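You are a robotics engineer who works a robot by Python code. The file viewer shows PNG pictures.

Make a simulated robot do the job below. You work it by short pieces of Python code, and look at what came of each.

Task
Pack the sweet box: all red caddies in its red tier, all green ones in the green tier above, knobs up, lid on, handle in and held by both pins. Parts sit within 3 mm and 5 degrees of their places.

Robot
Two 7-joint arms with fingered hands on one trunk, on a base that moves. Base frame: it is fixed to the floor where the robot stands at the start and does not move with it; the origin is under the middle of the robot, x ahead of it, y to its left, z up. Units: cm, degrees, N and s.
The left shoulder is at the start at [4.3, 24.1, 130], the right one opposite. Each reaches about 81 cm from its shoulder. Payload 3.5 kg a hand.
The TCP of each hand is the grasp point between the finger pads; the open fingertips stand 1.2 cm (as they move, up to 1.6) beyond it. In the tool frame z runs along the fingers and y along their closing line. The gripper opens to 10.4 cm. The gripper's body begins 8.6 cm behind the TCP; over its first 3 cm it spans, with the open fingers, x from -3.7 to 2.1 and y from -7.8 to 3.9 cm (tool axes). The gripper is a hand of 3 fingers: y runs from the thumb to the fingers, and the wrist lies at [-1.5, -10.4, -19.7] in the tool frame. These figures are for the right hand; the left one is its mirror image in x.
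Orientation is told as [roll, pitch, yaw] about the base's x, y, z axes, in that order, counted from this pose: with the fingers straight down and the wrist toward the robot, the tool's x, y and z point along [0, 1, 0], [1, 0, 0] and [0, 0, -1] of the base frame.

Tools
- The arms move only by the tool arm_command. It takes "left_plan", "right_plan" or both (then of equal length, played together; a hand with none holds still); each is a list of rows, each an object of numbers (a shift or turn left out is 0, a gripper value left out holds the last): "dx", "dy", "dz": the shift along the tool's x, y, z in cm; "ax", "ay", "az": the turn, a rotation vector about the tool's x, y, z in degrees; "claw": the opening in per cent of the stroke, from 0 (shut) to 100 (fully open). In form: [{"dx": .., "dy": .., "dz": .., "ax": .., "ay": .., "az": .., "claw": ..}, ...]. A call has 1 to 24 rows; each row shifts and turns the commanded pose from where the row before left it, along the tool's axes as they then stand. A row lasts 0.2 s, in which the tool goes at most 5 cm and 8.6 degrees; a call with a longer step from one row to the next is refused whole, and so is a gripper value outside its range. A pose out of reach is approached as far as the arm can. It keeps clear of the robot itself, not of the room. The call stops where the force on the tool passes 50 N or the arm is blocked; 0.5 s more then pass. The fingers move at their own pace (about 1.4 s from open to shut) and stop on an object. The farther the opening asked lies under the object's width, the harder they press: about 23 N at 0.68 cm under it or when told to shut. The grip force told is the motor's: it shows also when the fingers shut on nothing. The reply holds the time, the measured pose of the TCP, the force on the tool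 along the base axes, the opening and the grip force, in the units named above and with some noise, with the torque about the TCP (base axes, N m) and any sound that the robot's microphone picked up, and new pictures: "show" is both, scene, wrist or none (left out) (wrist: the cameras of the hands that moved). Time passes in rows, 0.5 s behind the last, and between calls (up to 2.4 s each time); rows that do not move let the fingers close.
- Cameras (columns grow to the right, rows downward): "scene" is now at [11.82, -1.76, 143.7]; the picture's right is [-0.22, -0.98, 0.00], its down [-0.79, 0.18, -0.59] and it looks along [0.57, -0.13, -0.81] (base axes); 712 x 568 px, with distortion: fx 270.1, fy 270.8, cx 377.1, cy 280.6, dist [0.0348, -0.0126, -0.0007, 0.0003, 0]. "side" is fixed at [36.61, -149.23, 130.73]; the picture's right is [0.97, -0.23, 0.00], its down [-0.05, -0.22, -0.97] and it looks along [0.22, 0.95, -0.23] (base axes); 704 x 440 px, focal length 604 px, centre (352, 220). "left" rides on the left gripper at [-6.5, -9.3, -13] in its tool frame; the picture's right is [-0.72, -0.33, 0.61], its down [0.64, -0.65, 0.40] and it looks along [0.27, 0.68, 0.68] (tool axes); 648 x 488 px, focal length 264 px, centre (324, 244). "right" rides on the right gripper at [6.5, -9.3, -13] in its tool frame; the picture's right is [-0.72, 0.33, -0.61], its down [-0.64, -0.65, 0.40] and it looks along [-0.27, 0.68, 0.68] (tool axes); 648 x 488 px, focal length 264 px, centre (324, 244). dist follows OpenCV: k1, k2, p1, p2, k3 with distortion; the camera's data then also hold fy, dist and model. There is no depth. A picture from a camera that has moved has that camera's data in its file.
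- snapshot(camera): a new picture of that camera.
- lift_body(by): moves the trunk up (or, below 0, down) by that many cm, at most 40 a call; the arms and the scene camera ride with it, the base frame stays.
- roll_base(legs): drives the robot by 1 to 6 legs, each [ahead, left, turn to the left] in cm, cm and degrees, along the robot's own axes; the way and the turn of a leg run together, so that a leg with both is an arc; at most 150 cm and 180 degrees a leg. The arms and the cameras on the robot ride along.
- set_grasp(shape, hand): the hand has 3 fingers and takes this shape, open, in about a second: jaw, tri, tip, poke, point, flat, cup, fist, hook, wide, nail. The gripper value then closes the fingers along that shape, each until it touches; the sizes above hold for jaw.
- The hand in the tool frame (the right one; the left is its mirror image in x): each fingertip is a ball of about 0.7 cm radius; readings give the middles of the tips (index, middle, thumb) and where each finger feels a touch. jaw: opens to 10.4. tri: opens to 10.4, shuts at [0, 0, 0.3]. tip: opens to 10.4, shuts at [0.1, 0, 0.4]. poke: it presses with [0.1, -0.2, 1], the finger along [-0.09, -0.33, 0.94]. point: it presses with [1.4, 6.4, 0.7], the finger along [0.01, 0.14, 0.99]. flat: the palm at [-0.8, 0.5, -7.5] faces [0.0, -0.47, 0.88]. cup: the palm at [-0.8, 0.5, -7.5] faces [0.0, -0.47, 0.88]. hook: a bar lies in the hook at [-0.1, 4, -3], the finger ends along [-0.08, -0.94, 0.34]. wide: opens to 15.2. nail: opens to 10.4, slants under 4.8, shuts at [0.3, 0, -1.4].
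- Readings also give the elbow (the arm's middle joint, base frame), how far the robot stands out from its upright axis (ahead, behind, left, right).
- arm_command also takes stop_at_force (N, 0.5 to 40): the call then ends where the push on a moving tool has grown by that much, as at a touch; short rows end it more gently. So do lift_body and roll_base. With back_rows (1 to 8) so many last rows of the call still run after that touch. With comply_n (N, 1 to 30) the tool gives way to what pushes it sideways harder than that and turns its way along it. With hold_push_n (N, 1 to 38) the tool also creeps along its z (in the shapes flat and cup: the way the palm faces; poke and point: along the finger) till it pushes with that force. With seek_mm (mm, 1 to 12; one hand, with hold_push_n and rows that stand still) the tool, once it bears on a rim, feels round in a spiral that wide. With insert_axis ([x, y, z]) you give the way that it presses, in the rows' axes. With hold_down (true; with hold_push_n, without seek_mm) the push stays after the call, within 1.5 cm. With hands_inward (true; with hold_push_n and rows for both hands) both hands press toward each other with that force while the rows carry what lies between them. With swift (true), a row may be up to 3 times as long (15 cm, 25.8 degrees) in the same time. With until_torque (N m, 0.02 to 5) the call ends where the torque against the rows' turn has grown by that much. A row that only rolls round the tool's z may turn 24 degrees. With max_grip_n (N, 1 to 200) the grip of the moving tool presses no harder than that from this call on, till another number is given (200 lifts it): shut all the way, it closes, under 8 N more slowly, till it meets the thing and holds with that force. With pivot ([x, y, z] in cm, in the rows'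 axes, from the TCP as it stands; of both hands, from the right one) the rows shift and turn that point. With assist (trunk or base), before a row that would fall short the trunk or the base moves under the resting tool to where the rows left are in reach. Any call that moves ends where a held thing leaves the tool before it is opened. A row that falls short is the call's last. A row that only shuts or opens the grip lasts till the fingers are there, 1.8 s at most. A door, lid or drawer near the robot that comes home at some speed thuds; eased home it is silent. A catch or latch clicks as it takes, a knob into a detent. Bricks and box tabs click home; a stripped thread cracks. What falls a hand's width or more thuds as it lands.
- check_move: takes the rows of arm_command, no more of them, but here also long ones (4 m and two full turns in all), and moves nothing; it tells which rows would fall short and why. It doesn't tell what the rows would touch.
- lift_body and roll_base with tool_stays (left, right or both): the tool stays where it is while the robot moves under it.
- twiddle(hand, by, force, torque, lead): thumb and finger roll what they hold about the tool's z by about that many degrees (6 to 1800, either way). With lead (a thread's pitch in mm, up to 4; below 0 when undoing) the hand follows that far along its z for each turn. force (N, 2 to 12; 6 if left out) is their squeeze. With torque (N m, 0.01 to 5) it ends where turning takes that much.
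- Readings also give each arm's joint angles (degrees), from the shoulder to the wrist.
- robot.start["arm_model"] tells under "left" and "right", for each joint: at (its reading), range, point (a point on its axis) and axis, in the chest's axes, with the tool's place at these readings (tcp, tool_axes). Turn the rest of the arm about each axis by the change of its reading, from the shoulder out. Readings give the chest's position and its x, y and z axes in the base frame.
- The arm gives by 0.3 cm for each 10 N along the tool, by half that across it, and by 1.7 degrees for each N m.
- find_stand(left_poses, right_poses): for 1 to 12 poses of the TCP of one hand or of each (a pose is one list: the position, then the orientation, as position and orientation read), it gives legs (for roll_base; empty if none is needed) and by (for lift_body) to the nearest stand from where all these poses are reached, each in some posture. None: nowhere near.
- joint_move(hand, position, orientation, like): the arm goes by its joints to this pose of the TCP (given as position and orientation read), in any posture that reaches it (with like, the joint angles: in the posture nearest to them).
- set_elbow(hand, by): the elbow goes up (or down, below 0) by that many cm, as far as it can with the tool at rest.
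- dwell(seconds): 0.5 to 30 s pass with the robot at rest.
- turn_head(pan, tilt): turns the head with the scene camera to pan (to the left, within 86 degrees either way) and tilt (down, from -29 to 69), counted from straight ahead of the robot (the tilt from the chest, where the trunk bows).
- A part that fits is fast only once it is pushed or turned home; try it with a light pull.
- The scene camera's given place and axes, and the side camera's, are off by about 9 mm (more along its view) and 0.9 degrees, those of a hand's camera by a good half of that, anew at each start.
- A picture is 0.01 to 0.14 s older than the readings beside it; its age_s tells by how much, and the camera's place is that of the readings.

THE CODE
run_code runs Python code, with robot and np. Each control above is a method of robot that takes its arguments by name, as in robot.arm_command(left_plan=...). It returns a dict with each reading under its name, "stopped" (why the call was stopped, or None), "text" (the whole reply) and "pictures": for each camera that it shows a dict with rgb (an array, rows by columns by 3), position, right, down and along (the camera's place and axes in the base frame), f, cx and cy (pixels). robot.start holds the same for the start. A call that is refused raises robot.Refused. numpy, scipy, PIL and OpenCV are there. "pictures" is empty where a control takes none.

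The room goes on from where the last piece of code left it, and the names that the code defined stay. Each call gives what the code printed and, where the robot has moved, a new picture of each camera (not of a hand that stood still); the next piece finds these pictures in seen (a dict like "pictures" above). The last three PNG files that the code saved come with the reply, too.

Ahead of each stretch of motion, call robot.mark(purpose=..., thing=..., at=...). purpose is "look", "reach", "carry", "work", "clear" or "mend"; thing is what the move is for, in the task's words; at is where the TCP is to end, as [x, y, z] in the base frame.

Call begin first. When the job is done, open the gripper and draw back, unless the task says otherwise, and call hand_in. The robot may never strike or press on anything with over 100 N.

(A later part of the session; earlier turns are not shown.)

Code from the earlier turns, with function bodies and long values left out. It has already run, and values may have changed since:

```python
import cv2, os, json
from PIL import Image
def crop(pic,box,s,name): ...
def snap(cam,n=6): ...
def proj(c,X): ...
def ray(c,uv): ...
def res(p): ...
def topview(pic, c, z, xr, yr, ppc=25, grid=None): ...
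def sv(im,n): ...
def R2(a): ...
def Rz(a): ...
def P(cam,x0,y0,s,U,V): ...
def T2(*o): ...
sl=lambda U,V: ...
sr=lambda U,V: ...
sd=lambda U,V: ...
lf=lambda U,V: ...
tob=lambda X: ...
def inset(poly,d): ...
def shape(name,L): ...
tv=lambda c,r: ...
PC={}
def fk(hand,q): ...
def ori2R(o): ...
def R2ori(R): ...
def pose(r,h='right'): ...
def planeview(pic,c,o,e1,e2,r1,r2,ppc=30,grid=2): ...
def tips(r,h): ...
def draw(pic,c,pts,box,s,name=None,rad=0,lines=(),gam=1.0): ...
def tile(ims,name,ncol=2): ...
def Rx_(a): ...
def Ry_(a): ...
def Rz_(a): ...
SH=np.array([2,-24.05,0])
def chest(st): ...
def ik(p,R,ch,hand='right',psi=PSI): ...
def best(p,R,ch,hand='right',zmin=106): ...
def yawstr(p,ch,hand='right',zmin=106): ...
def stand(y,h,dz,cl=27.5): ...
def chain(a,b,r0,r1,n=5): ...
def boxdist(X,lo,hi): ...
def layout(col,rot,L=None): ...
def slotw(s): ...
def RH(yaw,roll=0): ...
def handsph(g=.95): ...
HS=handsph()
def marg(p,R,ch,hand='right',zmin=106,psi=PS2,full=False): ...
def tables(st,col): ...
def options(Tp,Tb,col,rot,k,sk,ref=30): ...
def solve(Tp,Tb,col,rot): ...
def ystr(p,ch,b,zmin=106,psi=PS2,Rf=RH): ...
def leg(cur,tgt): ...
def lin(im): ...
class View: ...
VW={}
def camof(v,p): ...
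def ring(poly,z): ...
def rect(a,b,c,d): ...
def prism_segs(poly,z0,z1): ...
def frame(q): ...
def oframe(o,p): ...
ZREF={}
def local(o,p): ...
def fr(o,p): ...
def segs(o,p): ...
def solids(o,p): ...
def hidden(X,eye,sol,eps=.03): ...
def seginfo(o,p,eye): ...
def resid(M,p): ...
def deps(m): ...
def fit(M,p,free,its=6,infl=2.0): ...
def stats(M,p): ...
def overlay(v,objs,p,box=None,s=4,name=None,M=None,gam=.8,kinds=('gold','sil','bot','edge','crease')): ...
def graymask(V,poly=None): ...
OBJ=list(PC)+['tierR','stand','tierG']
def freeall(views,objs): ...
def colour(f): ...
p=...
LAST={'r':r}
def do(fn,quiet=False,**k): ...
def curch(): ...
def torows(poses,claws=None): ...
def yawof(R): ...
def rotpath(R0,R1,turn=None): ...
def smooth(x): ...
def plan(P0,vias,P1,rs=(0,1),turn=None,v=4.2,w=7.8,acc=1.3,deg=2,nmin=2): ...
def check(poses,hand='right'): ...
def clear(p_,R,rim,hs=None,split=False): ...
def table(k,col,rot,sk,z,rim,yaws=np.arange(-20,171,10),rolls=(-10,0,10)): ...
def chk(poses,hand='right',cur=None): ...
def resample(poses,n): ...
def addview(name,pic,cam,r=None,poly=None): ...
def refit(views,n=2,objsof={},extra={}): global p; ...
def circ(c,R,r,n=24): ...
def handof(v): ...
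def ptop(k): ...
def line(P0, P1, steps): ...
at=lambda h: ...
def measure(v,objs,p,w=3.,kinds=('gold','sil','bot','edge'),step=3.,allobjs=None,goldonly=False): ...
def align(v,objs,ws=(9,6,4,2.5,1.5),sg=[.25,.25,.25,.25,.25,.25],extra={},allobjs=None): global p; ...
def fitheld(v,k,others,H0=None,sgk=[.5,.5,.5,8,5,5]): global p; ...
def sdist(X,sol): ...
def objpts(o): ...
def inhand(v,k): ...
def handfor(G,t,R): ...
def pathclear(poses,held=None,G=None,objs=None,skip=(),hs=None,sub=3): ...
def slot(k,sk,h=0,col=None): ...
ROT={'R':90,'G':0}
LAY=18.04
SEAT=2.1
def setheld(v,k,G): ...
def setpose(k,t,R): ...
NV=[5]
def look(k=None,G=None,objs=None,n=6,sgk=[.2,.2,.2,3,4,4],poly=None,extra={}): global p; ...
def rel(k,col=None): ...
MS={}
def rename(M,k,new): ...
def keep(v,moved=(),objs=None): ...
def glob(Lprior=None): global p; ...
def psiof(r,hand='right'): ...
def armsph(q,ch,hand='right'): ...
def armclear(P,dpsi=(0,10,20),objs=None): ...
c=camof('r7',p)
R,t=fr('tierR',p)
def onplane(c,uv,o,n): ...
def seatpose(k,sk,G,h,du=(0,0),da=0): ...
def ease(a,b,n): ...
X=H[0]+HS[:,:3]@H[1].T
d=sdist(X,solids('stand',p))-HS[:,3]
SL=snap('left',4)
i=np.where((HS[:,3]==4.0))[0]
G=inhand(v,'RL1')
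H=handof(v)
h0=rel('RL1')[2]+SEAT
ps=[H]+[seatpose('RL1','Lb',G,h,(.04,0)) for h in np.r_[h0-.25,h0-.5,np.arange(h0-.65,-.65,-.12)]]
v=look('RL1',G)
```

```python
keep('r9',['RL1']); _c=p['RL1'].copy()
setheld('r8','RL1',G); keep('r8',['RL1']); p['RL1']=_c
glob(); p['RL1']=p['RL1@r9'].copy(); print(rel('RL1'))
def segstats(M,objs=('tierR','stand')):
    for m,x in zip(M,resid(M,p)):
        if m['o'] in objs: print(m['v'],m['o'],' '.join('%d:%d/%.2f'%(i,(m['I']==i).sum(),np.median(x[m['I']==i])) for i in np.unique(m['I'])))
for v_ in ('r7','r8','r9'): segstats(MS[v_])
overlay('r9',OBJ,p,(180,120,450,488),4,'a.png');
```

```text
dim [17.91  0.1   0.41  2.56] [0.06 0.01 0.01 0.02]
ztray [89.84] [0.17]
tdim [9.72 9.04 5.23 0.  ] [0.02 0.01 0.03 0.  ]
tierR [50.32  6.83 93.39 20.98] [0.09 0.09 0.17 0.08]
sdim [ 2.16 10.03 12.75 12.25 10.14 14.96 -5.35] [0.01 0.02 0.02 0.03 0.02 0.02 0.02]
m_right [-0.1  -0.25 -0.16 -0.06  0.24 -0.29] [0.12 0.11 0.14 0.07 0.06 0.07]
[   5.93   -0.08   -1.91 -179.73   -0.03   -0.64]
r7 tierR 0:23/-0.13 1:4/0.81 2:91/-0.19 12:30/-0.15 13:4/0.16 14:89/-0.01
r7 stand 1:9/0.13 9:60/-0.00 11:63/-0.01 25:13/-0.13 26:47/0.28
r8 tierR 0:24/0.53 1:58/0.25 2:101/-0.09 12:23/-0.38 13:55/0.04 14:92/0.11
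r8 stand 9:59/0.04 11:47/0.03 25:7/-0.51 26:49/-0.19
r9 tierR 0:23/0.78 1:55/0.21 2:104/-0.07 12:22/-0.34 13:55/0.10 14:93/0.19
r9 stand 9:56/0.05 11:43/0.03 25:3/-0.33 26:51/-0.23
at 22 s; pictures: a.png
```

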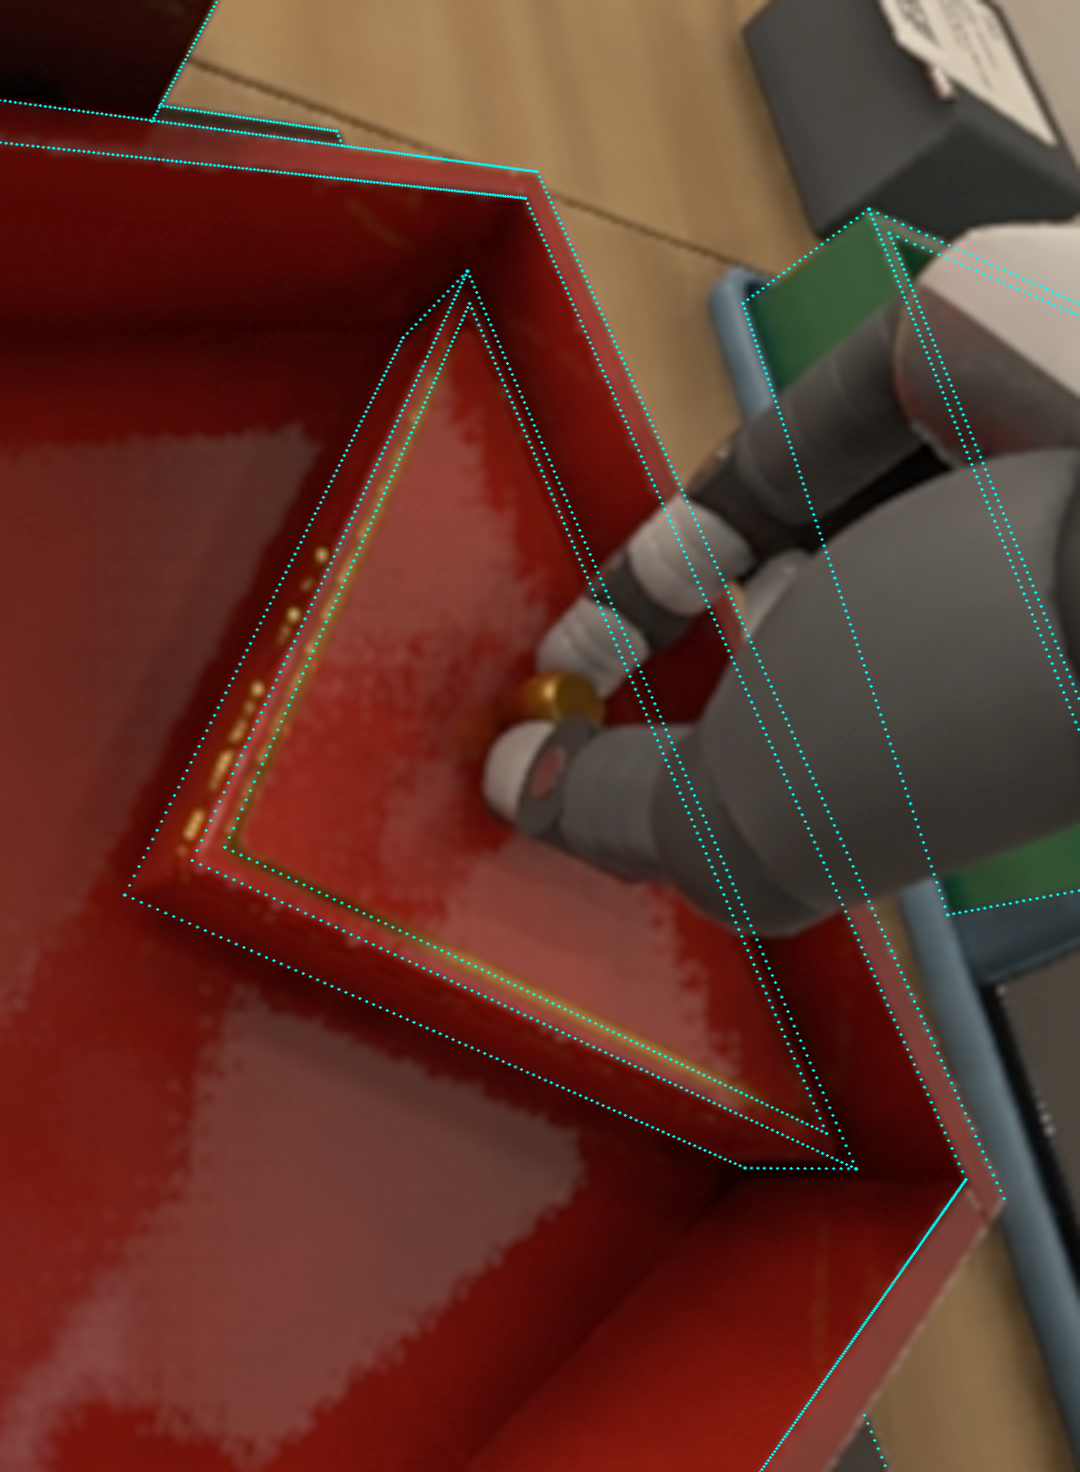

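```python
def armmask(V,c,H,grow=.5):
    S=np.r_[np.c_[H[0]+HS[:,:3]@H[1].T,HS[:,3]],armsph(LAST['r']['right_joint angles'],curch())]
    sh=curch()[0]+curch()[1]@SH; S=np.r_[S,chain(sh,np.array(LAST['r']['right_elbow']),6,5.5,8)]
    k=np.zeros(V.mask.shape,np.uint8)
    rs=np.random.RandomState(0); U=rs.randn(60,3); U/=np.linalg.norm(U,axis=1)[:,None]
    for s in S:
        X=s[:3]+U*(s[3]*1.05+grow); q=(X-c['t'])@c['R']
        if q[:,2].min()<3 or np.abs(q[:,:2]/q[:,2:]).min(0).max()>1.5: continue
        cv2.fillConvexPoly(k,cv2.convexHull(proj(dict(c,dist=np.zeros(5)),X).clip(-5000,5000).astype(np.int32)),1)
    V.mask=V.mask|(k>0)
LASTV={}
def auxview(cam,H,objs,k=None,n=4):
    NV[0]+=1; v=cam[0]+'x%d'%NV[0]; V=addview(v,snap(cam,n),cam,LAST['r']); armmask(V,camof(v,p),H,.25)
    M,SD=align(v,[o for o in objs if o!=k],ws=(2.5,1.5,1.5),sg=[.12]*6,allobjs=objs); LASTV[cam]=v; return v
def report(M): print('   ',' '.join('%s/%s:%d+%dg/%.2f'%(m['v'],m['o'],(m['K']!='gold').sum(),(m['K']=='gold').sum(),np.median(np.abs(x))) for m,x in zip(M,resid(M,p))))
def look(k=None,G=None,objs=None,n=6,sgk=None,poly=None,aux=(),ws=(9,6,4,2.5,1.5),quiet=False):
    global p
    NV[0]+=1; v='r%d'%NV[0]; addview(v,snap('right',n),'right',LAST['r'],poly); objs=objs or OBJ; oth=[o for o in objs if o!=k]
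    if G is not None: setheld(v,k,G)
    M,SD=align(v,oth if G is not None else objs,ws=ws,allobjs=objs); H=handof(v); print(v,'dv',p['v_'+v],'hand',H[0],R2ori(H[1]))
    if not quiet: report(M)
    if k:
        if G is not None: setheld(v,k,G); sg=sgk or [.04,.04,.07,3,3,3]
        else: sg=sgk or [.3,.3,5]
        vs=[v]+[auxview(c,H,objs,k) for c in aux]; mu=p[k].copy()
        for w in (6,4,2.5,1.5,1.5):
            M=[m for u in (vs if w<3 else vs[:1]) for m in measure(u,[k],p,w,goldonly=w>2,allobjs=objs)]
            if M: p,SD=fit(M,p,{k:(mu,sg)})
        report(M); print('   ',k,p[k],'sd',SD.get(k),'in hand',inhand(v,k)[0])
    return v
G=inhand('r7','RL1')
v=look('RL1',G,aux=('left','scene')); print(rel('RL1'))
overlay(LASTV['left'],OBJ,p,(430,80,640,250),6,'a.png');
```

```text
r10 dv [-0.11 -0.   -0.03 -0.02  0.01 -0.04] hand [56.13  8.86 91.97] [ 0.44 -1.45 57.97]
    r10/tierR:354+0g/0.32 r10/stand:154+0g/0.14 r10/tierG:23+0g/0.37
    
    RL1 [  55.73    8.72   85.98 -159.16    0.95   -0.73] sd None in hand [ 0.22 -0.49  5.98]
[  5.73  -0.17  -7.4  179.86   0.62  -1.03]
at 22 s; pictures: a.png
```

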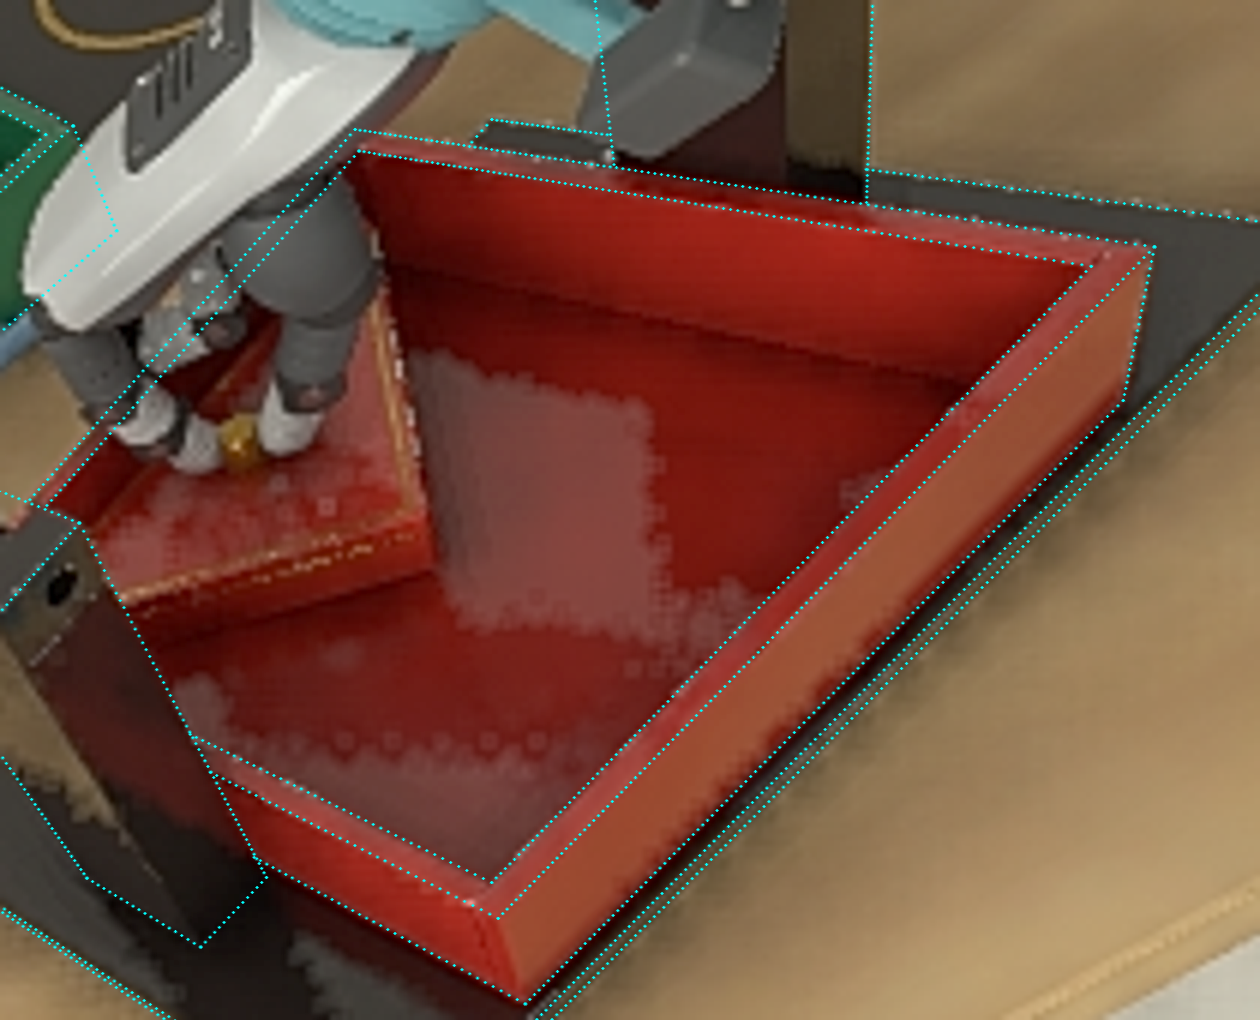

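```python
G=inhand('r7','RL1@r7'); print(G[0])
v=look('RL1',G,aux=('left','scene'),sgk=[.1,.1,.15,3,3,3]); print(rel('RL1'))
overlay(LASTV['left'],OBJ,p,(430,80,640,250),6,'a.png');
```

```text
[ 0.18 -0.08  0.7 ]
r13 dv [-0.11 -0.   -0.03 -0.02  0.01 -0.04] hand [56.13  8.86 91.97] [ 0.43 -1.45 57.97]
    r13/tierR:356+0g/0.33 r13/stand:154+0g/0.14 r13/tierG:23+0g/0.35
    r13/RL1:107+120g/0.15 lx14/RL1:32+8g/0.40 sx15/RL1:14+0g/0.54
    RL1 [  55.9     8.89   91.43 -158.78    0.28   -0.73] sd [0.01 0.01 0.02 0.09 0.14 0.2 ] in hand [ 0.21 -0.12  0.53]
[   5.95   -0.07   -1.95 -179.76    0.     -0.78]
at 22 s; pictures: a.png
```

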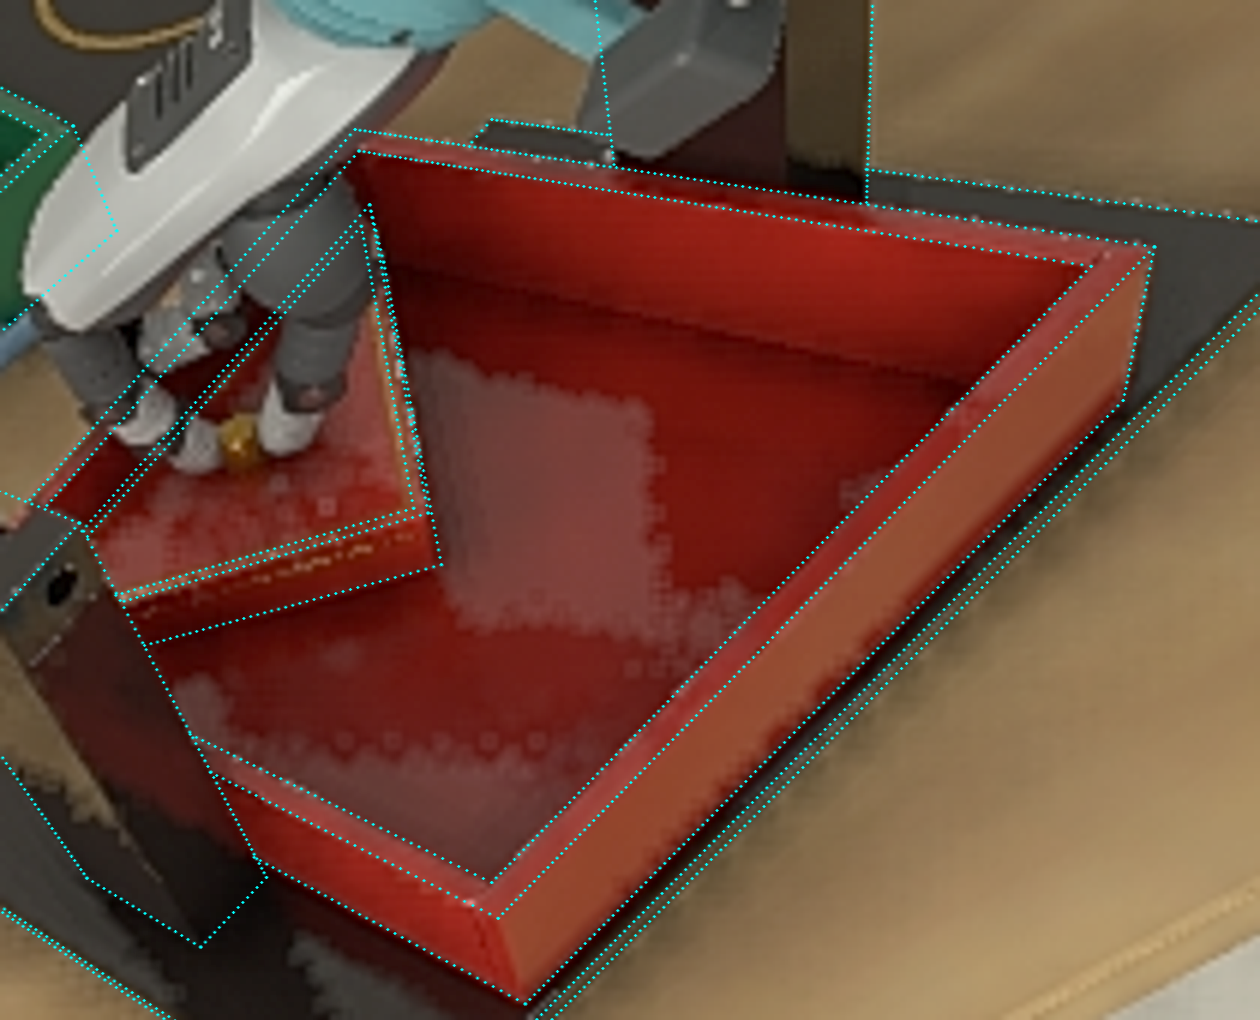

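```python
M=[m for u in (v,LASTV['left'],LASTV['scene']) for m in measure(u,['RL1'],p,2,allobjs=OBJ)]; segstats(M,('RL1',))
f=VW[v].pic['rgbf']; g=np.clip((f[...,1]-f[...,2]*.9+3)*9,0,255).astype(np.uint8)
a=np.array(Image.fromarray(np.dstack([g]*3)).crop((200,180,410,430)).resize((840,1000),Image.BICUBIC))
b=np.array(Image.fromarray(np.clip(255*(f/160)**.6,0,255).astype(np.uint8)).crop((200,180,410,430)).resize((840,1000),Image.BICUBIC))
tile([a,b],'a.png')
```

```text
r13 RL1 1:49/1.71 3:51/-0.15 5:49/-0.07 7:5/-1.77 8:6/0.98 9:48/-0.01 10:31/-0.14 11:42/-0.03
lx14 RL1 1:6/0.83 3:13/0.33 5:13/-0.23 9:8/0.42
sx15 RL1 1:5/1.06 3:8/0.63 5:6/0.27
at 22 s; pictures: a.png
```

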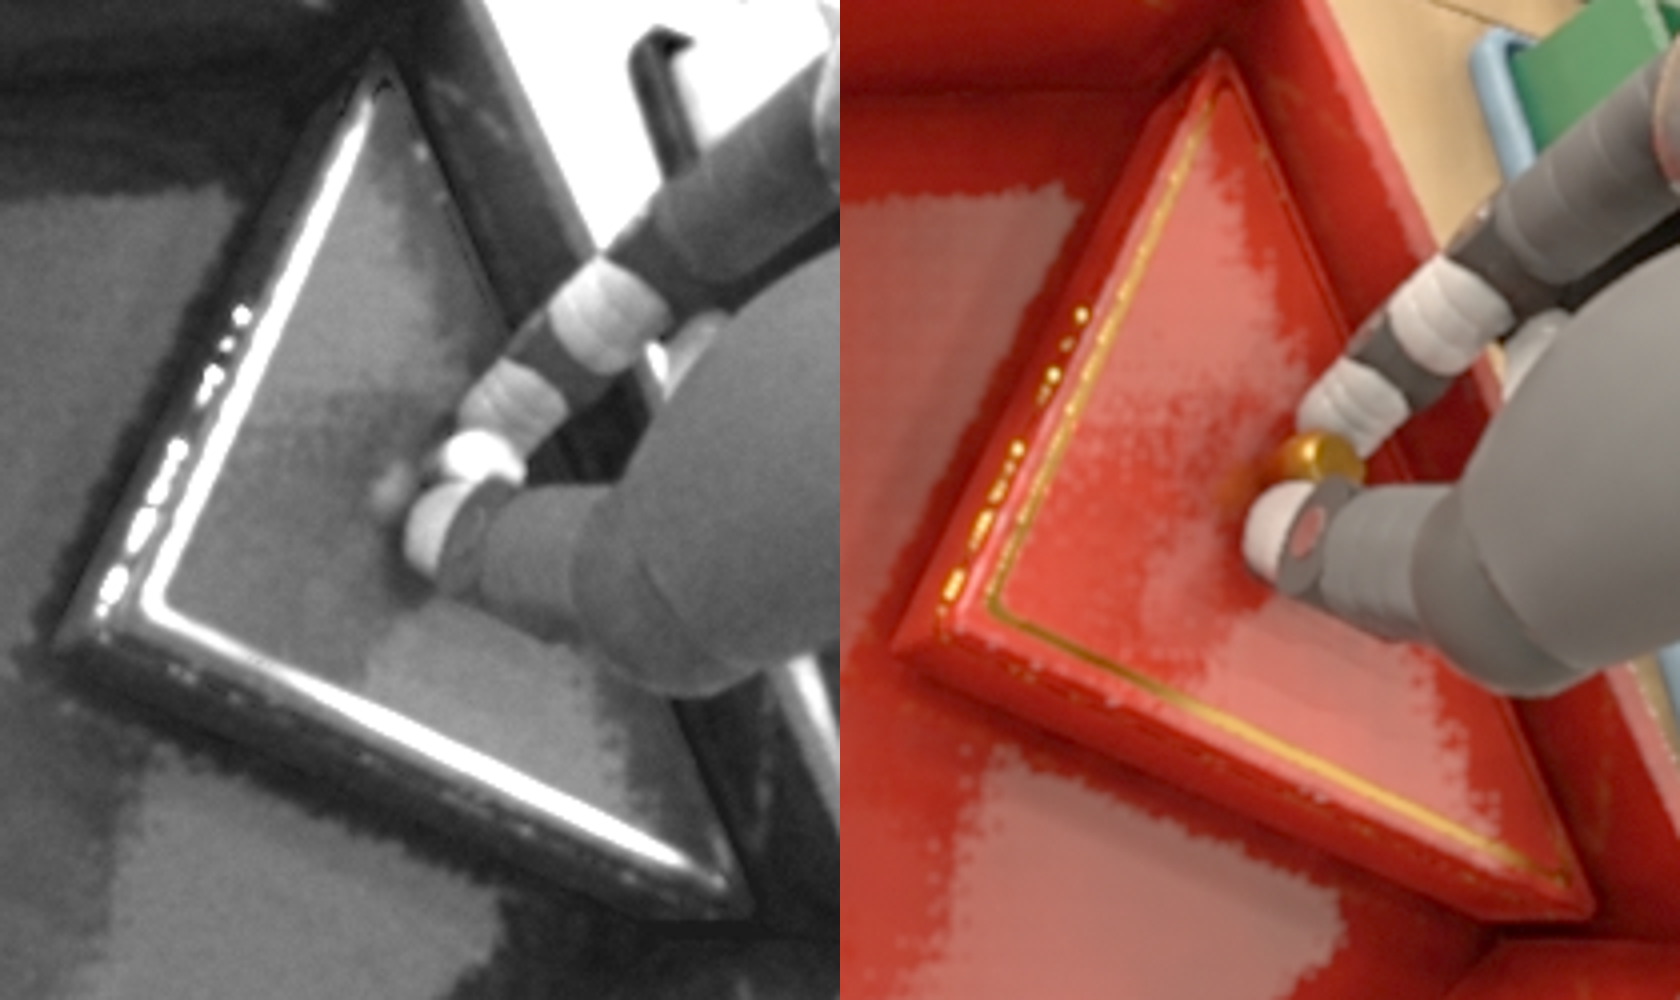

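```python
import inspect
_src='''
def measure(v,objs,p,w=3.,kinds=('gold','sil','bot','edge'),step=3.,allobjs=None,goldonly=False):
    V=VW[v]; c=camof(v,p); sol=[s for o in (allobjs or objs) for s in solids(o,p)]; out=[]; Hh,Ww=V.mask.shape
    tt=np.arange(-w-1.5,w+1.51,.25)
    for o in objs:
        S=segs(o,p); I=[];T=[];K=[]
        for i,(sg,k) in enumerate(zip(S,seginfo(o,p,c['t']))):
            if k not in kinds or (goldonly and o[0] in 'RG' and k!='gold'): continue
            t=np.linspace(0,1,200); X=sg[0]+(sg[1]-sg[0])*t[:,None]; fz=(X-c['t'])@c['R'][:,2]>4
            if fz.sum()<5: continue
            t=t[fz]; uv=proj(c,X[fz]); s=np.r_[0,np.cumsum(np.linalg.norm(np.diff(uv,axis=0),axis=1))]
            Ls=np.linalg.norm(sg[1]-sg[0]); ringseg=o.startswith('lid') and k=='gold'
            if ringseg: t=np.array([.25,.75])
            else:
                if s[-1]<8: continue
                m=min(.35/Ls*(2 if k=='gold' else 1),.3); t=np.interp(np.arange(3.5,min(s[-1]-3.5,5000),step),s,t); t=t[(t>m)&(t<1-m)]
            I+=[i]*len(t); T+=list(t); K+=[k]*len(t)
        if not I: continue
        I=np.array(I);T=np.array(T);K=np.array(K); X=S[I,0]+(S[I,1]-S[I,0])*T[:,None]; uv=proj(c,X)
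        d=proj(c,X+(S[I,1]-S[I,0])*.01)-uv; n=np.c_[-d[:,1],d[:,0]]/np.linalg.norm(d,axis=1)[:,None]
        ok=(uv[:,0]>w+3)&(uv[:,0]<Ww-w-3)&(uv[:,1]>w+3)&(uv[:,1]<Hh-w-3)&~hidden(X,c['t'],sol)
        if not ok.any(): continue
        I,T,K,X,uv,n=[a[ok] for a in (I,T,K,X,uv,n)]
        tg=np.c_[n[:,1],-n[:,0]]; U=uv[:,None]+tt[None,:,None]*n[:,None]
        sm=lambda U:(V.samp(U)+V.samp(U+tg[:,None])+V.samp(U-tg[:,None]))/3
        f=sm(U); mk=V.mask[U[...,1].astype(int).clip(0,Hh-1),U[...,0].astype(int).clip(0,Ww-1)].any(1)
        col=colour(f); g=np.linalg.norm(col[:,8:-4]-col[:,4:-8],axis=-1); gold=K=='gold'; px=np.full(len(I),9.)
        if gold.any():
            R,t=fr(o,p); e=S[I,1]-S[I,0]; nn=np.cross(R[:,2],e); nn/=np.linalg.norm(nn,axis=1)[:,None]+1e-9
            px=np.abs(((proj(c,X+nn*(.8 if o[0]=='l' else .35))-uv)*n).sum(1)); hw=np.maximum(1.5,px*.42)[:,None,None]*n[:,None]
            ch=lambda f:(f[...,1]-f[...,2]*.9) if o[0]=='R' else (f[...,0]-f[...,2]*.9)
            Uc=U[:,6:-6]; a0=(2*ch(sm(Uc))+ch(sm(Uc+hw*.35))+ch(sm(Uc-hw*.35)))/4; a1,a2=ch(sm(Uc+hw)),ch(sm(Uc-hw))
            rg=(a0-.5*(a1+a2)-(.3*np.abs(a1-a2) if w>2.6 else 0))/(f.mean((1,2))[:,None]+25); g=np.where(gold[:,None],rg,g)
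        t0=tt[6:-6]; j=(g*np.exp(-.5*(t0/(w*1.1))**2)).argmax(1); j=j.clip(1,len(t0)-2); ar=np.arange(len(j))
        for _ in range(4): j=(j+np.where(g[ar,j+1]>g[ar,j],1,np.where(g[ar,j-1]>g[ar,j],-1,0))).clip(1,len(t0)-2)
        a,b,c_=g[ar,j-1],g[ar,j],g[ar,j+1]; ok=~mk&(b>=a)&(b>=c_)&(b>np.where(gold,GTH,.06))&(~gold|(px>1.5))
        off=t0[j]+.25*np.clip(.5*(a-c_)/(a-2*b+c_-1e-9),-1,1)
        sg=np.where(gold,.25,.6)*np.maximum(1,np.sqrt(22/((X-c['t'])@c['R'][:,2])))
        if ok.any(): out.append(dict(v=v,o=o,I=I[ok],T=T[ok],K=K[ok],uv=(uv+off[:,None]*n)[ok],n=n[ok],sig=sg[ok],b=b[ok]))
    return out
'''
exec(_src); GTH=.01
M=measure(v,['RL1'],p,2,allobjs=OBJ)[0]; print([(i,np.percentile(M['b'][M['I']==i],[10,50,90]).round(3)) for i in (9,10,11)])
GTH=.07
v=look('RL1',G,aux=('left','scene'),sgk=[.05,.05,.1,3,3,3]); print(rel('RL1'))
M=[m for u in (v,LASTV['left'],LASTV['scene']) for m in measure(u,['RL1'],p,2,allobjs=OBJ)]; segstats(M,('RL1',))
```

```text
[(9, array([0.11, 0.25, 0.28])), (10, array([0.01, 0.02, 0.03])), (11, array([0.15, 0.22, 0.25]))]
r16 dv [-0.1  -0.   -0.03 -0.02  0.01 -0.04] hand [56.13  8.86 91.97] [ 0.43 -1.45 57.97]
    r16/tierR:356+0g/0.33 r16/stand:153+0g/0.14 r16/tierG:23+0g/0.34
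    r16/RL1:159+88g/0.10 lx17/RL1:30+12g/0.18 sx18/RL1:16+0g/0.58
    RL1 [  55.98    8.93   91.2  -158.71    0.05   -0.29] sd [0.01 0.01 0.03 0.08 0.17 0.19] in hand [ 0.16 -0.04  0.77]
[   6.04   -0.07   -2.19 -179.69   -0.06   -0.28]
r16 RL1 1:49/0.01 3:51/-0.07 5:48/-0.08 7:6/-0.93 8:6/0.57 9:47/0.01 11:41/0.01
lx17 RL1 1:5/0.30 3:13/-0.05 5:12/0.19 9:7/-0.03 11:4/-0.11
sx18 RL1 1:4/0.47 3:9/0.85 5:6/0.57
at 22 s; pictures: none, as the robot has not moved
```

```python
SEAT=2.17; PIN=np.array([.14,-.06,.38]); HC=.52
def settle(k):
    R,t=fr(k,p); p[k]=np.r_[t[:2],np.degrees(np.arctan2(R[1,0],R[0,0]))]; ZREF[k]='zin'+k[0]
p['zinR']=np.array([p['tierR'][2]-SEAT])
def table(k,sk,yaws=np.arange(-20,171,10),rolls=(-10,0,10)):
    t,R=slot(k,sk); ch=curch(); a0=np.degrees(np.arctan2(R[1,0],R[0,0])); z=t[2]+HC; rim=fr('tier'+k[0],p)[1][2]; print(k,'->',sk,t,round(a0))
    sym={'Q':(0,90,180,270),'P':(0,180)}.get(k[1],(0,))
    print('yaw   ',' '.join('%4d'%y for y in yaws))
    for ro in rolls: print('c%4d '%ro,' '.join('%4.1f'%min(clear(np.r_[t[:2],z+dz]-RH(y,ro)@PIN,RH(y,ro),rim) for dz in (0,2,4,8)) for y in yaws))
    print('mbox  ',' '.join('%4d'%min(marg([*t[:2],zz],RH(y),ch,zmin=104) for zz in (z,108)) for y in yaws))
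    for a in sym:
        d=(a0+a-p[k][2]+180)%360-180
        print('d%5d'%d,' '.join('%4d'%min(marg([*p[k][:2],zz],RH(y-d),ch,zmin=100) for zz in (90.7,97)) for y in yaws))
for k,sk in [('RL2','La'),('RM','M'),('RS2','Sw'),('RS1','Si'),('RQ','Q'),('RP','P')]: table(k,sk,rolls=(-15,-8,0,8,15))
```

```text
RL2 -> La [52.47  1.21 91.22] 111
yaw     -20  -10    0   10   20   30   40   50   60   70   80   90  100  110  120  130  140  150  160  170
c -15  -0.0  0.5  1.1  1.8  2.1  2.0  1.7  1.5  1.0  0.3 -0.5 -1.2 -1.8 -1.8 -1.8 -1.8 -1.8 -1.8 -1.8 -1.7
c  -8  -0.4  0.0  0.6  1.3  1.7  1.5  0.9  0.3 -0.3 -1.1 -1.8 -1.8 -1.8 -1.8 -1.8 -1.8 -1.8 -1.8 -1.5 -1.2
c   0  -0.8 -0.5  0.0  0.5  0.4  0.0 -0.7 -1.3 -1.6 -1.8 -1.8 -1.8 -1.8 -1.8 -1.8 -1.8 -1.7 -1.0 -0.3  0.3
c   8  -1.1 -1.1 -1.1 -0.8 -1.0 -1.5 -1.6 -1.7 -1.8 -1.8 -1.8 -1.8 -1.8 -1.8 -1.7 -0.9 -0.2  0.5  1.0  1.3
c  15  -1.2 -1.3 -1.3 -1.5 -1.5 -1.6 -1.7 -1.8 -1.8 -1.8 -1.8 -1.8 -1.8 -1.1 -0.3  0.2  0.3  0.7  1.2  1.5
mbox     20   23   27   28   28   29   34   36   38   40   42   41   39   36   31   29   29   19    3  -99
d   14   38   37   35   31   25   14  -99  -99  -99  -99  -99  -99  -99  -99  -99  -99  -99  -99  -99  -99
RM -> M [42.55 10.29 91.22] 156
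yaw     -20  -10    0   10   20   30   40   50   60   70   80   90  100  110  120  130  140  150  160  170
c -15   0.3  0.5  0.4  0.2  0.1  0.1  0.0  0.1  0.2 -0.0 -0.1 -0.2 -0.2 -0.1  0.1  0.3  0.4  0.2 -0.0 -0.1
c  -8   0.5  0.6  0.4  0.2  0.1  0.1  0.1  0.2  0.3  0.2  0.0 -0.1 -0.1 -0.0  0.1  0.3  0.5  0.4  0.2  0.0
c   0   0.6  0.4  0.3  0.2  0.1  0.2  0.2  0.4  0.5  0.4  0.2  0.1  0.0  0.0  0.1  0.2  0.4  0.6  0.4  0.2
c   8   0.5  0.3  0.2  0.1  0.1  0.2  0.3  0.5  0.7  0.6  0.3  0.2  0.1  0.0  0.0  0.1  0.3  0.5  0.6  0.3
c  15   0.3  0.2  0.1  0.1  0.1  0.2  0.4  0.6  0.9  0.7  0.4  0.2  0.1 -0.3 -0.6 -0.3 -0.3 -0.2 -0.3 -1.0
mbox     -2    2    6   10   14   18   21   23   25   27   27   27   27   27   25   22   17   11  -99  -99
d  125   16   16   17   19   18   18   20   22   20   18   18   22   24   24   25   26   28   32   35   36
RS2 -> Sw [51.84 15.46 91.22] -69
yaw     -20  -10    0   10   20   30   40   50   60   70   80   90  100  110  120  130  140  150  160  170
c -15  -1.8 -1.8 -1.8 -1.8 -1.8 -1.8 -1.4 -1.3 -0.9 -1.1 -0.9 -1.2 -1.1 -1.1 -1.0 -0.8 -0.8 -0.8 -0.9 -0.9
c  -8  -1.8 -1.8 -1.8 -1.8 -1.2 -0.6 -0.3 -0.6 -0.8 -0.8 -0.8 -0.8 -0.8 -0.9 -1.0 -0.8 -0.8 -0.7 -0.6 -1.0
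c   0  -1.8 -1.8 -1.2 -0.5  0.2  0.2 -0.1 -0.5 -0.7 -0.8 -0.8 -0.8 -0.8 -0.8 -0.8 -0.8 -0.8 -0.8 -0.6 -0.7
c   8  -1.4 -1.0 -0.9 -0.2  0.4  0.4  0.1 -0.3 -0.6 -0.8 -0.8 -0.8 -0.8 -0.8 -0.8 -0.8 -0.8 -0.8 -0.7 -0.4
c  15  -0.7 -0.9 -0.7  0.0  0.6  0.5  0.2 -0.1 -0.5 -0.7 -0.8 -0.8 -0.8 -0.8 -0.8 -0.8 -0.8 -0.8 -0.8 -0.6
mbox    -99  -99  -99   -1    4    9   12   15   17   17   17   15    9  -99  -99  -99  -99  -99  -99  -99
d  -58   25   29   32   31   31   30   27   23   19   17   13   13    9   10    9   10   11   12   12   12
RS1 -> Si [47.51  5.75 91.22] 21
yaw     -20  -10    0   10   20   30   40   50   60   70   80   90  100  110  120  130  140  150  160  170
c -15  -0.4  1.8  3.3  3.1  3.0  2.8  2.8  2.8  2.9  3.1  3.3  3.6  2.5  1.3  0.6  0.1  0.0 -1.0 -1.7 -1.8
c  -8   0.5  2.6  3.2  3.1  3.0  2.9  2.9  3.0  3.2  3.4  3.1  2.0  1.1  0.5  0.3  0.5 -0.5 -1.4 -2.0 -2.0
c   0   1.7  3.3  3.1  3.0  3.0  3.0  3.1  3.2  3.1  2.2  1.1  0.5  0.1  0.2  0.6 -0.0 -1.2 -2.0 -2.0 -2.0
c   8   3.0  3.1  3.0  2.9  3.0  3.0  3.2  2.3  1.2  0.1 -0.6 -0.6 -0.3  0.2  0.3 -0.7 -1.7 -1.8 -1.4 -0.5
c  15   3.1  2.9  2.9  2.9  2.9  3.1  2.2  0.7 -0.4 -1.0 -1.0 -1.0 -0.6 -0.2 -0.4 -1.1 -1.1 -0.7  0.0  1.3
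mbox     11   14   18   22   25   27   28   29   29   29   29   29   29   29   29   28   26   20    5  -99
d  -83   24   28   32   35   35   33   32   33   36   38   32   30   26   25   23   21   20   19   18   18
RQ -> Q [48.7  11.04 91.22] 111
yaw     -20  -10    0   10   20   30   40   50   60   70   80   90  100  110  120  130  140  150  160  170
c -15  -1.8 -1.4 -0.5  0.1  0.6  0.7  0.4  0.2  0.1  0.2  0.4  0.6  1.1  0.9  0.8  0.8  0.5 -0.7 -0.8 -0.3
c  -8  -0.8 -0.0  0.8  1.4  1.9  1.8  1.4  1.1  0.9  0.9  0.9  1.0  1.3  1.0  0.8  0.7  0.5  0.2  0.3  1.2
c   0   0.1  1.2  2.3  2.8  3.2  3.0  2.6  2.2  1.9  1.7  1.5  1.5  1.4  1.0  0.7  0.5  0.4  0.5  0.7  1.0
c   8   0.3  1.5  2.9  3.5  3.8  3.4  3.0  2.6  2.3  2.0  1.8  1.6  1.2  0.9  0.6  0.3  0.1 -0.0  0.0  0.1
c  15   1.1  2.4  3.3  3.5  3.8  3.6  3.2  2.7  1.8  1.4  1.3  1.4  1.0  0.7  0.5  0.1 -0.3 -0.6 -0.7 -0.7
mbox     -3    2    7   11   15   19   22   24   26   27   27   27   26   24   20   11  -99  -99  -99  -99
d  136  -99  -99  -99  -99   17   23   24   27   26   22   23   27   31   35   34   35   34   35   36   36
d -133  -99  -99  -99  -99  -99  -99  -99  -99  -99  -99  -99  -99  -99   17   23   24   27   26   22   23
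d  -43   36   36   37   35   26   13  -99  -99  -99  -99  -99  -99  -99  -99  -99  -99  -99  -99  -99  -99
d   46   22   23   27   31   35   34   35   34   35   36   36   37   35   26   13  -99  -99  -99  -99  -99
RP -> P [44.81  2.3  91.22] 111
yaw     -20  -10    0   10   20   30   40   50   60   70   80   90  100  110  120  130  140  150  160  170
c -15   0.2 -0.1 -0.3 -0.5 -0.6 -0.7 -0.7 -0.6 -0.5 -0.3 -0.1  0.1  0.4  0.7  0.3  0.0 -0.3 -0.4 -0.7 -0.9
c  -8   0.1 -0.2 -0.4 -0.5 -0.6 -0.6 -0.6 -0.5 -0.3 -0.1  0.1  0.4  0.7  1.0  0.6 -0.1 -0.4 -0.5 -0.4 -1.5
c   0  -0.1 -0.3 -0.4 -0.5 -0.6 -0.6 -0.5 -0.4 -0.2  0.1  0.3  0.7  1.0 -0.0 -0.6 -0.8 -0.4 -0.0 -0.9 -2.0
c   8  -0.2 -0.4 -0.5 -0.6 -0.6 -0.5 -0.4 -0.2 -0.0  0.3  0.6 -0.0 -0.7 -1.0 -1.0 -0.5 -0.1 -0.6 -1.4 -1.8
c  15  -0.4 -0.5 -0.6 -0.6 -0.6 -0.5 -0.4 -0.2  0.1  0.4 -0.4 -1.0 -1.0 -1.0 -1.0 -0.4 -0.5 -0.9 -1.3 -1.0
mbox     13   16   19   23   27   28   29   28   28   29   31   35   37   36   32   29   29   29   26   22
d    5    1    0   -2   -2   -2   -1    0    2    5    9   12   16   20   24   27   28   26   26   26   27
d -174   26   27   30   30   26   27   25   22   20   19   19   18   18   17   14   10    7    4    1    0
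at 22 s; pictures: none, as the robot has not moved
```

```python
CUR={'v':v}
def grasp(k,yaw,roll,h=0): R=RH(yaw,roll); return ptop(k)+[0,0,HC+h]-R@PIN,R
def run(ps,claws=None,pre=(),post=(),**kw):
    rows=list(pre)+torows(ps,claws)+list(post)
    while len(rows)>24:
        n=min(24,len(rows)-3); r=do('arm_command',quiet=True,right_plan=rows[:n],**kw); rows=rows[n:]
        if r['stopped']: print(r['text']); return r
    return do('arm_command',right_plan=rows,**kw)
def chkline(ps): print('  reach:',' '.join(l for l in check(ps).split('\n') if 'fingertips' not in l))
settle('RL1'); H=handof(v)
P1=grasp('RL2',8,-8,2.6)
ps=plan(H,[H[0]+[0,0,9],np.array([66,3,104.]),np.r_[P1[0][:2]+[-3,8],103]],P1,rs=(.15,.9),v=4.8,acc=1.6); print(len(ps)); pathclear(ps,skip=('RL1','RL2')); chkline(ps)
```

```text
22
  hand: 0.0 0.5 0.8 2.9 3.3 4.4 4.3 4.3 7.2 9.1 11.1 11.0 10.8 10.3 9.6 8.6 7.2 5.3 4.9 4.2 4.1 min stand
  reach: every row is in reach
at 22 s; pictures: scene, side
```

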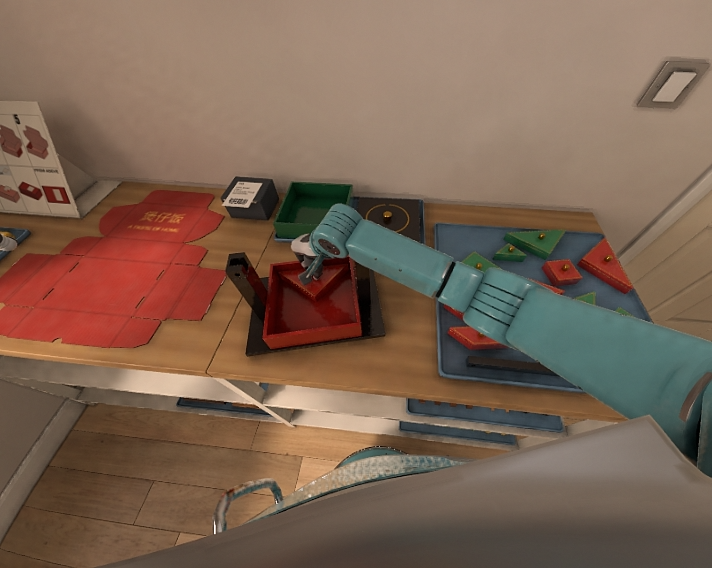

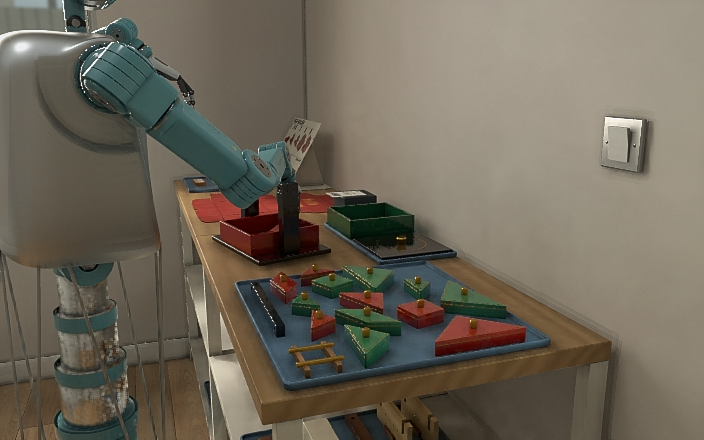

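```python
NAME={'L':'large %s triangle caddy','M':'middle %s triangle caddy','S':'small %s triangle caddy','Q':'square %s caddy','P':'%s parallelogram caddy'}
def nm(k): return NAME[k[1]]%('red' if k[0]=='R' else 'green')
def mark(pu,k,at): robot.mark(purpose=pu,thing=nm(k) if k in PC else k,at=np.round(at,1).tolist())
def letgo(k,H,claw=21):
    mark('clear',k,H[0]); return do('arm_command',quiet=True,right_plan=[{'claw':claw}])
def survey(ks,cams_=('left','scene'),H=None):
    """static cameras: poses of the caddies lying in a tier"""
    global p
    H=H or pose(LAST['r']); vs=[auxview(c,H,OBJ) for c in cams_]
    for w in (2,1.5,1.5):
        M=[m for u in vs for m in measure(u,ks,p,w,allobjs=OBJ,kinds=('gold','sil','bot'))]
        p,SD=fit(M,p,{k:(None,[.1,.1,1.5]) for k in ks})
    report(M)
    for k in ks: print('   ',k,(rel(k)[[0,1,3]]-np.r_[layout(k[0],ROT[k[0]],LAY)[SLOT[k]]]+[0,0,180])%[1e9,1e9,360]-[0,0,180] if 0 else dev(k),'sd',SD[k])
def dev(k):
    s=layout(k[0],ROT[k[0]],LAY)[SLOT[k]]; q=rel(k); m={'Q':90,'P':180}.get(k[1],360)
    return np.r_[q[:2]-s[:2],(q[3]-s[2]+m/2)%m-m/2,q[2]+SEAT,q[4:]]
SLOT=dict(RL1='Lb',RL2='La',RM='M',RS2='Sw',RS1='Si',RQ='Q',RP='P')
r=letgo('RL1',H); print(r['right_opening'],r['right_fingertips'],r.get('right_touch'))
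mark('reach','RL2',P1[0]); r=run(ps,[None]*4+[26]*(len(ps)-5))
v=look('RL2'); survey(['RL1'])
overlay(v,OBJ,p,(0,0,480,488),2.6,'a.png');
```

```text
2.33 [[-0.07, 1.76, 0.36], [-0.76, -0.46, -4.86], [0.01, -2.22, 0.33]] [None, None, [0.37, -2.54, 1.25]]
arm_command t 28.1 stop None | [77.59, -61.92, 92.77] [-7.5, 0.3, 8.0] F [0.0, 0.4, -0.6] open 2.32 grip 0.1 
   q [23.6, 65.8, -18.7, 55.9, 67.3, -42.7, -9.1] elb [40.22, -59.7, 118.34] tips [[0.06, 2.13, 0.38], [-0.94, -0.33, -4.73], [0.02, -2.08, 0.31]] chest [10.49, -17.04, 130.15]
   > right joints allow a turn about the tool's z of: [100.0, -20.0]
r19 dv [-0.01 -0.07 -0.   -0.07 -0.21 -0.04] hand [ 77.67 -61.91  92.92] [-7.49  0.57  8.05]
    r19/GL1:149+144g/0.15 r19/RL2:0+2g/0.83 r19/GS1:29+8g/0.33 r19/RQ:132+114g/0.27 r19/GP:38+4g/0.20
    r19/RL2:1+1g/0.05
    RL2 [ 77.54 -62.11  96.36] sd [0.15 0.23 2.38] in hand [ 0.23 -0.12  3.07]
    lx20/RL1:50+22g/0.11 sx21/RL1:33+0g/0.50
    RL1 [ 0.01 -0.06  0.46 -0.   -0.    0.  ] sd [0.03 0.02 0.33]
at 28 s; pictures: scene, right, side, a.png
```

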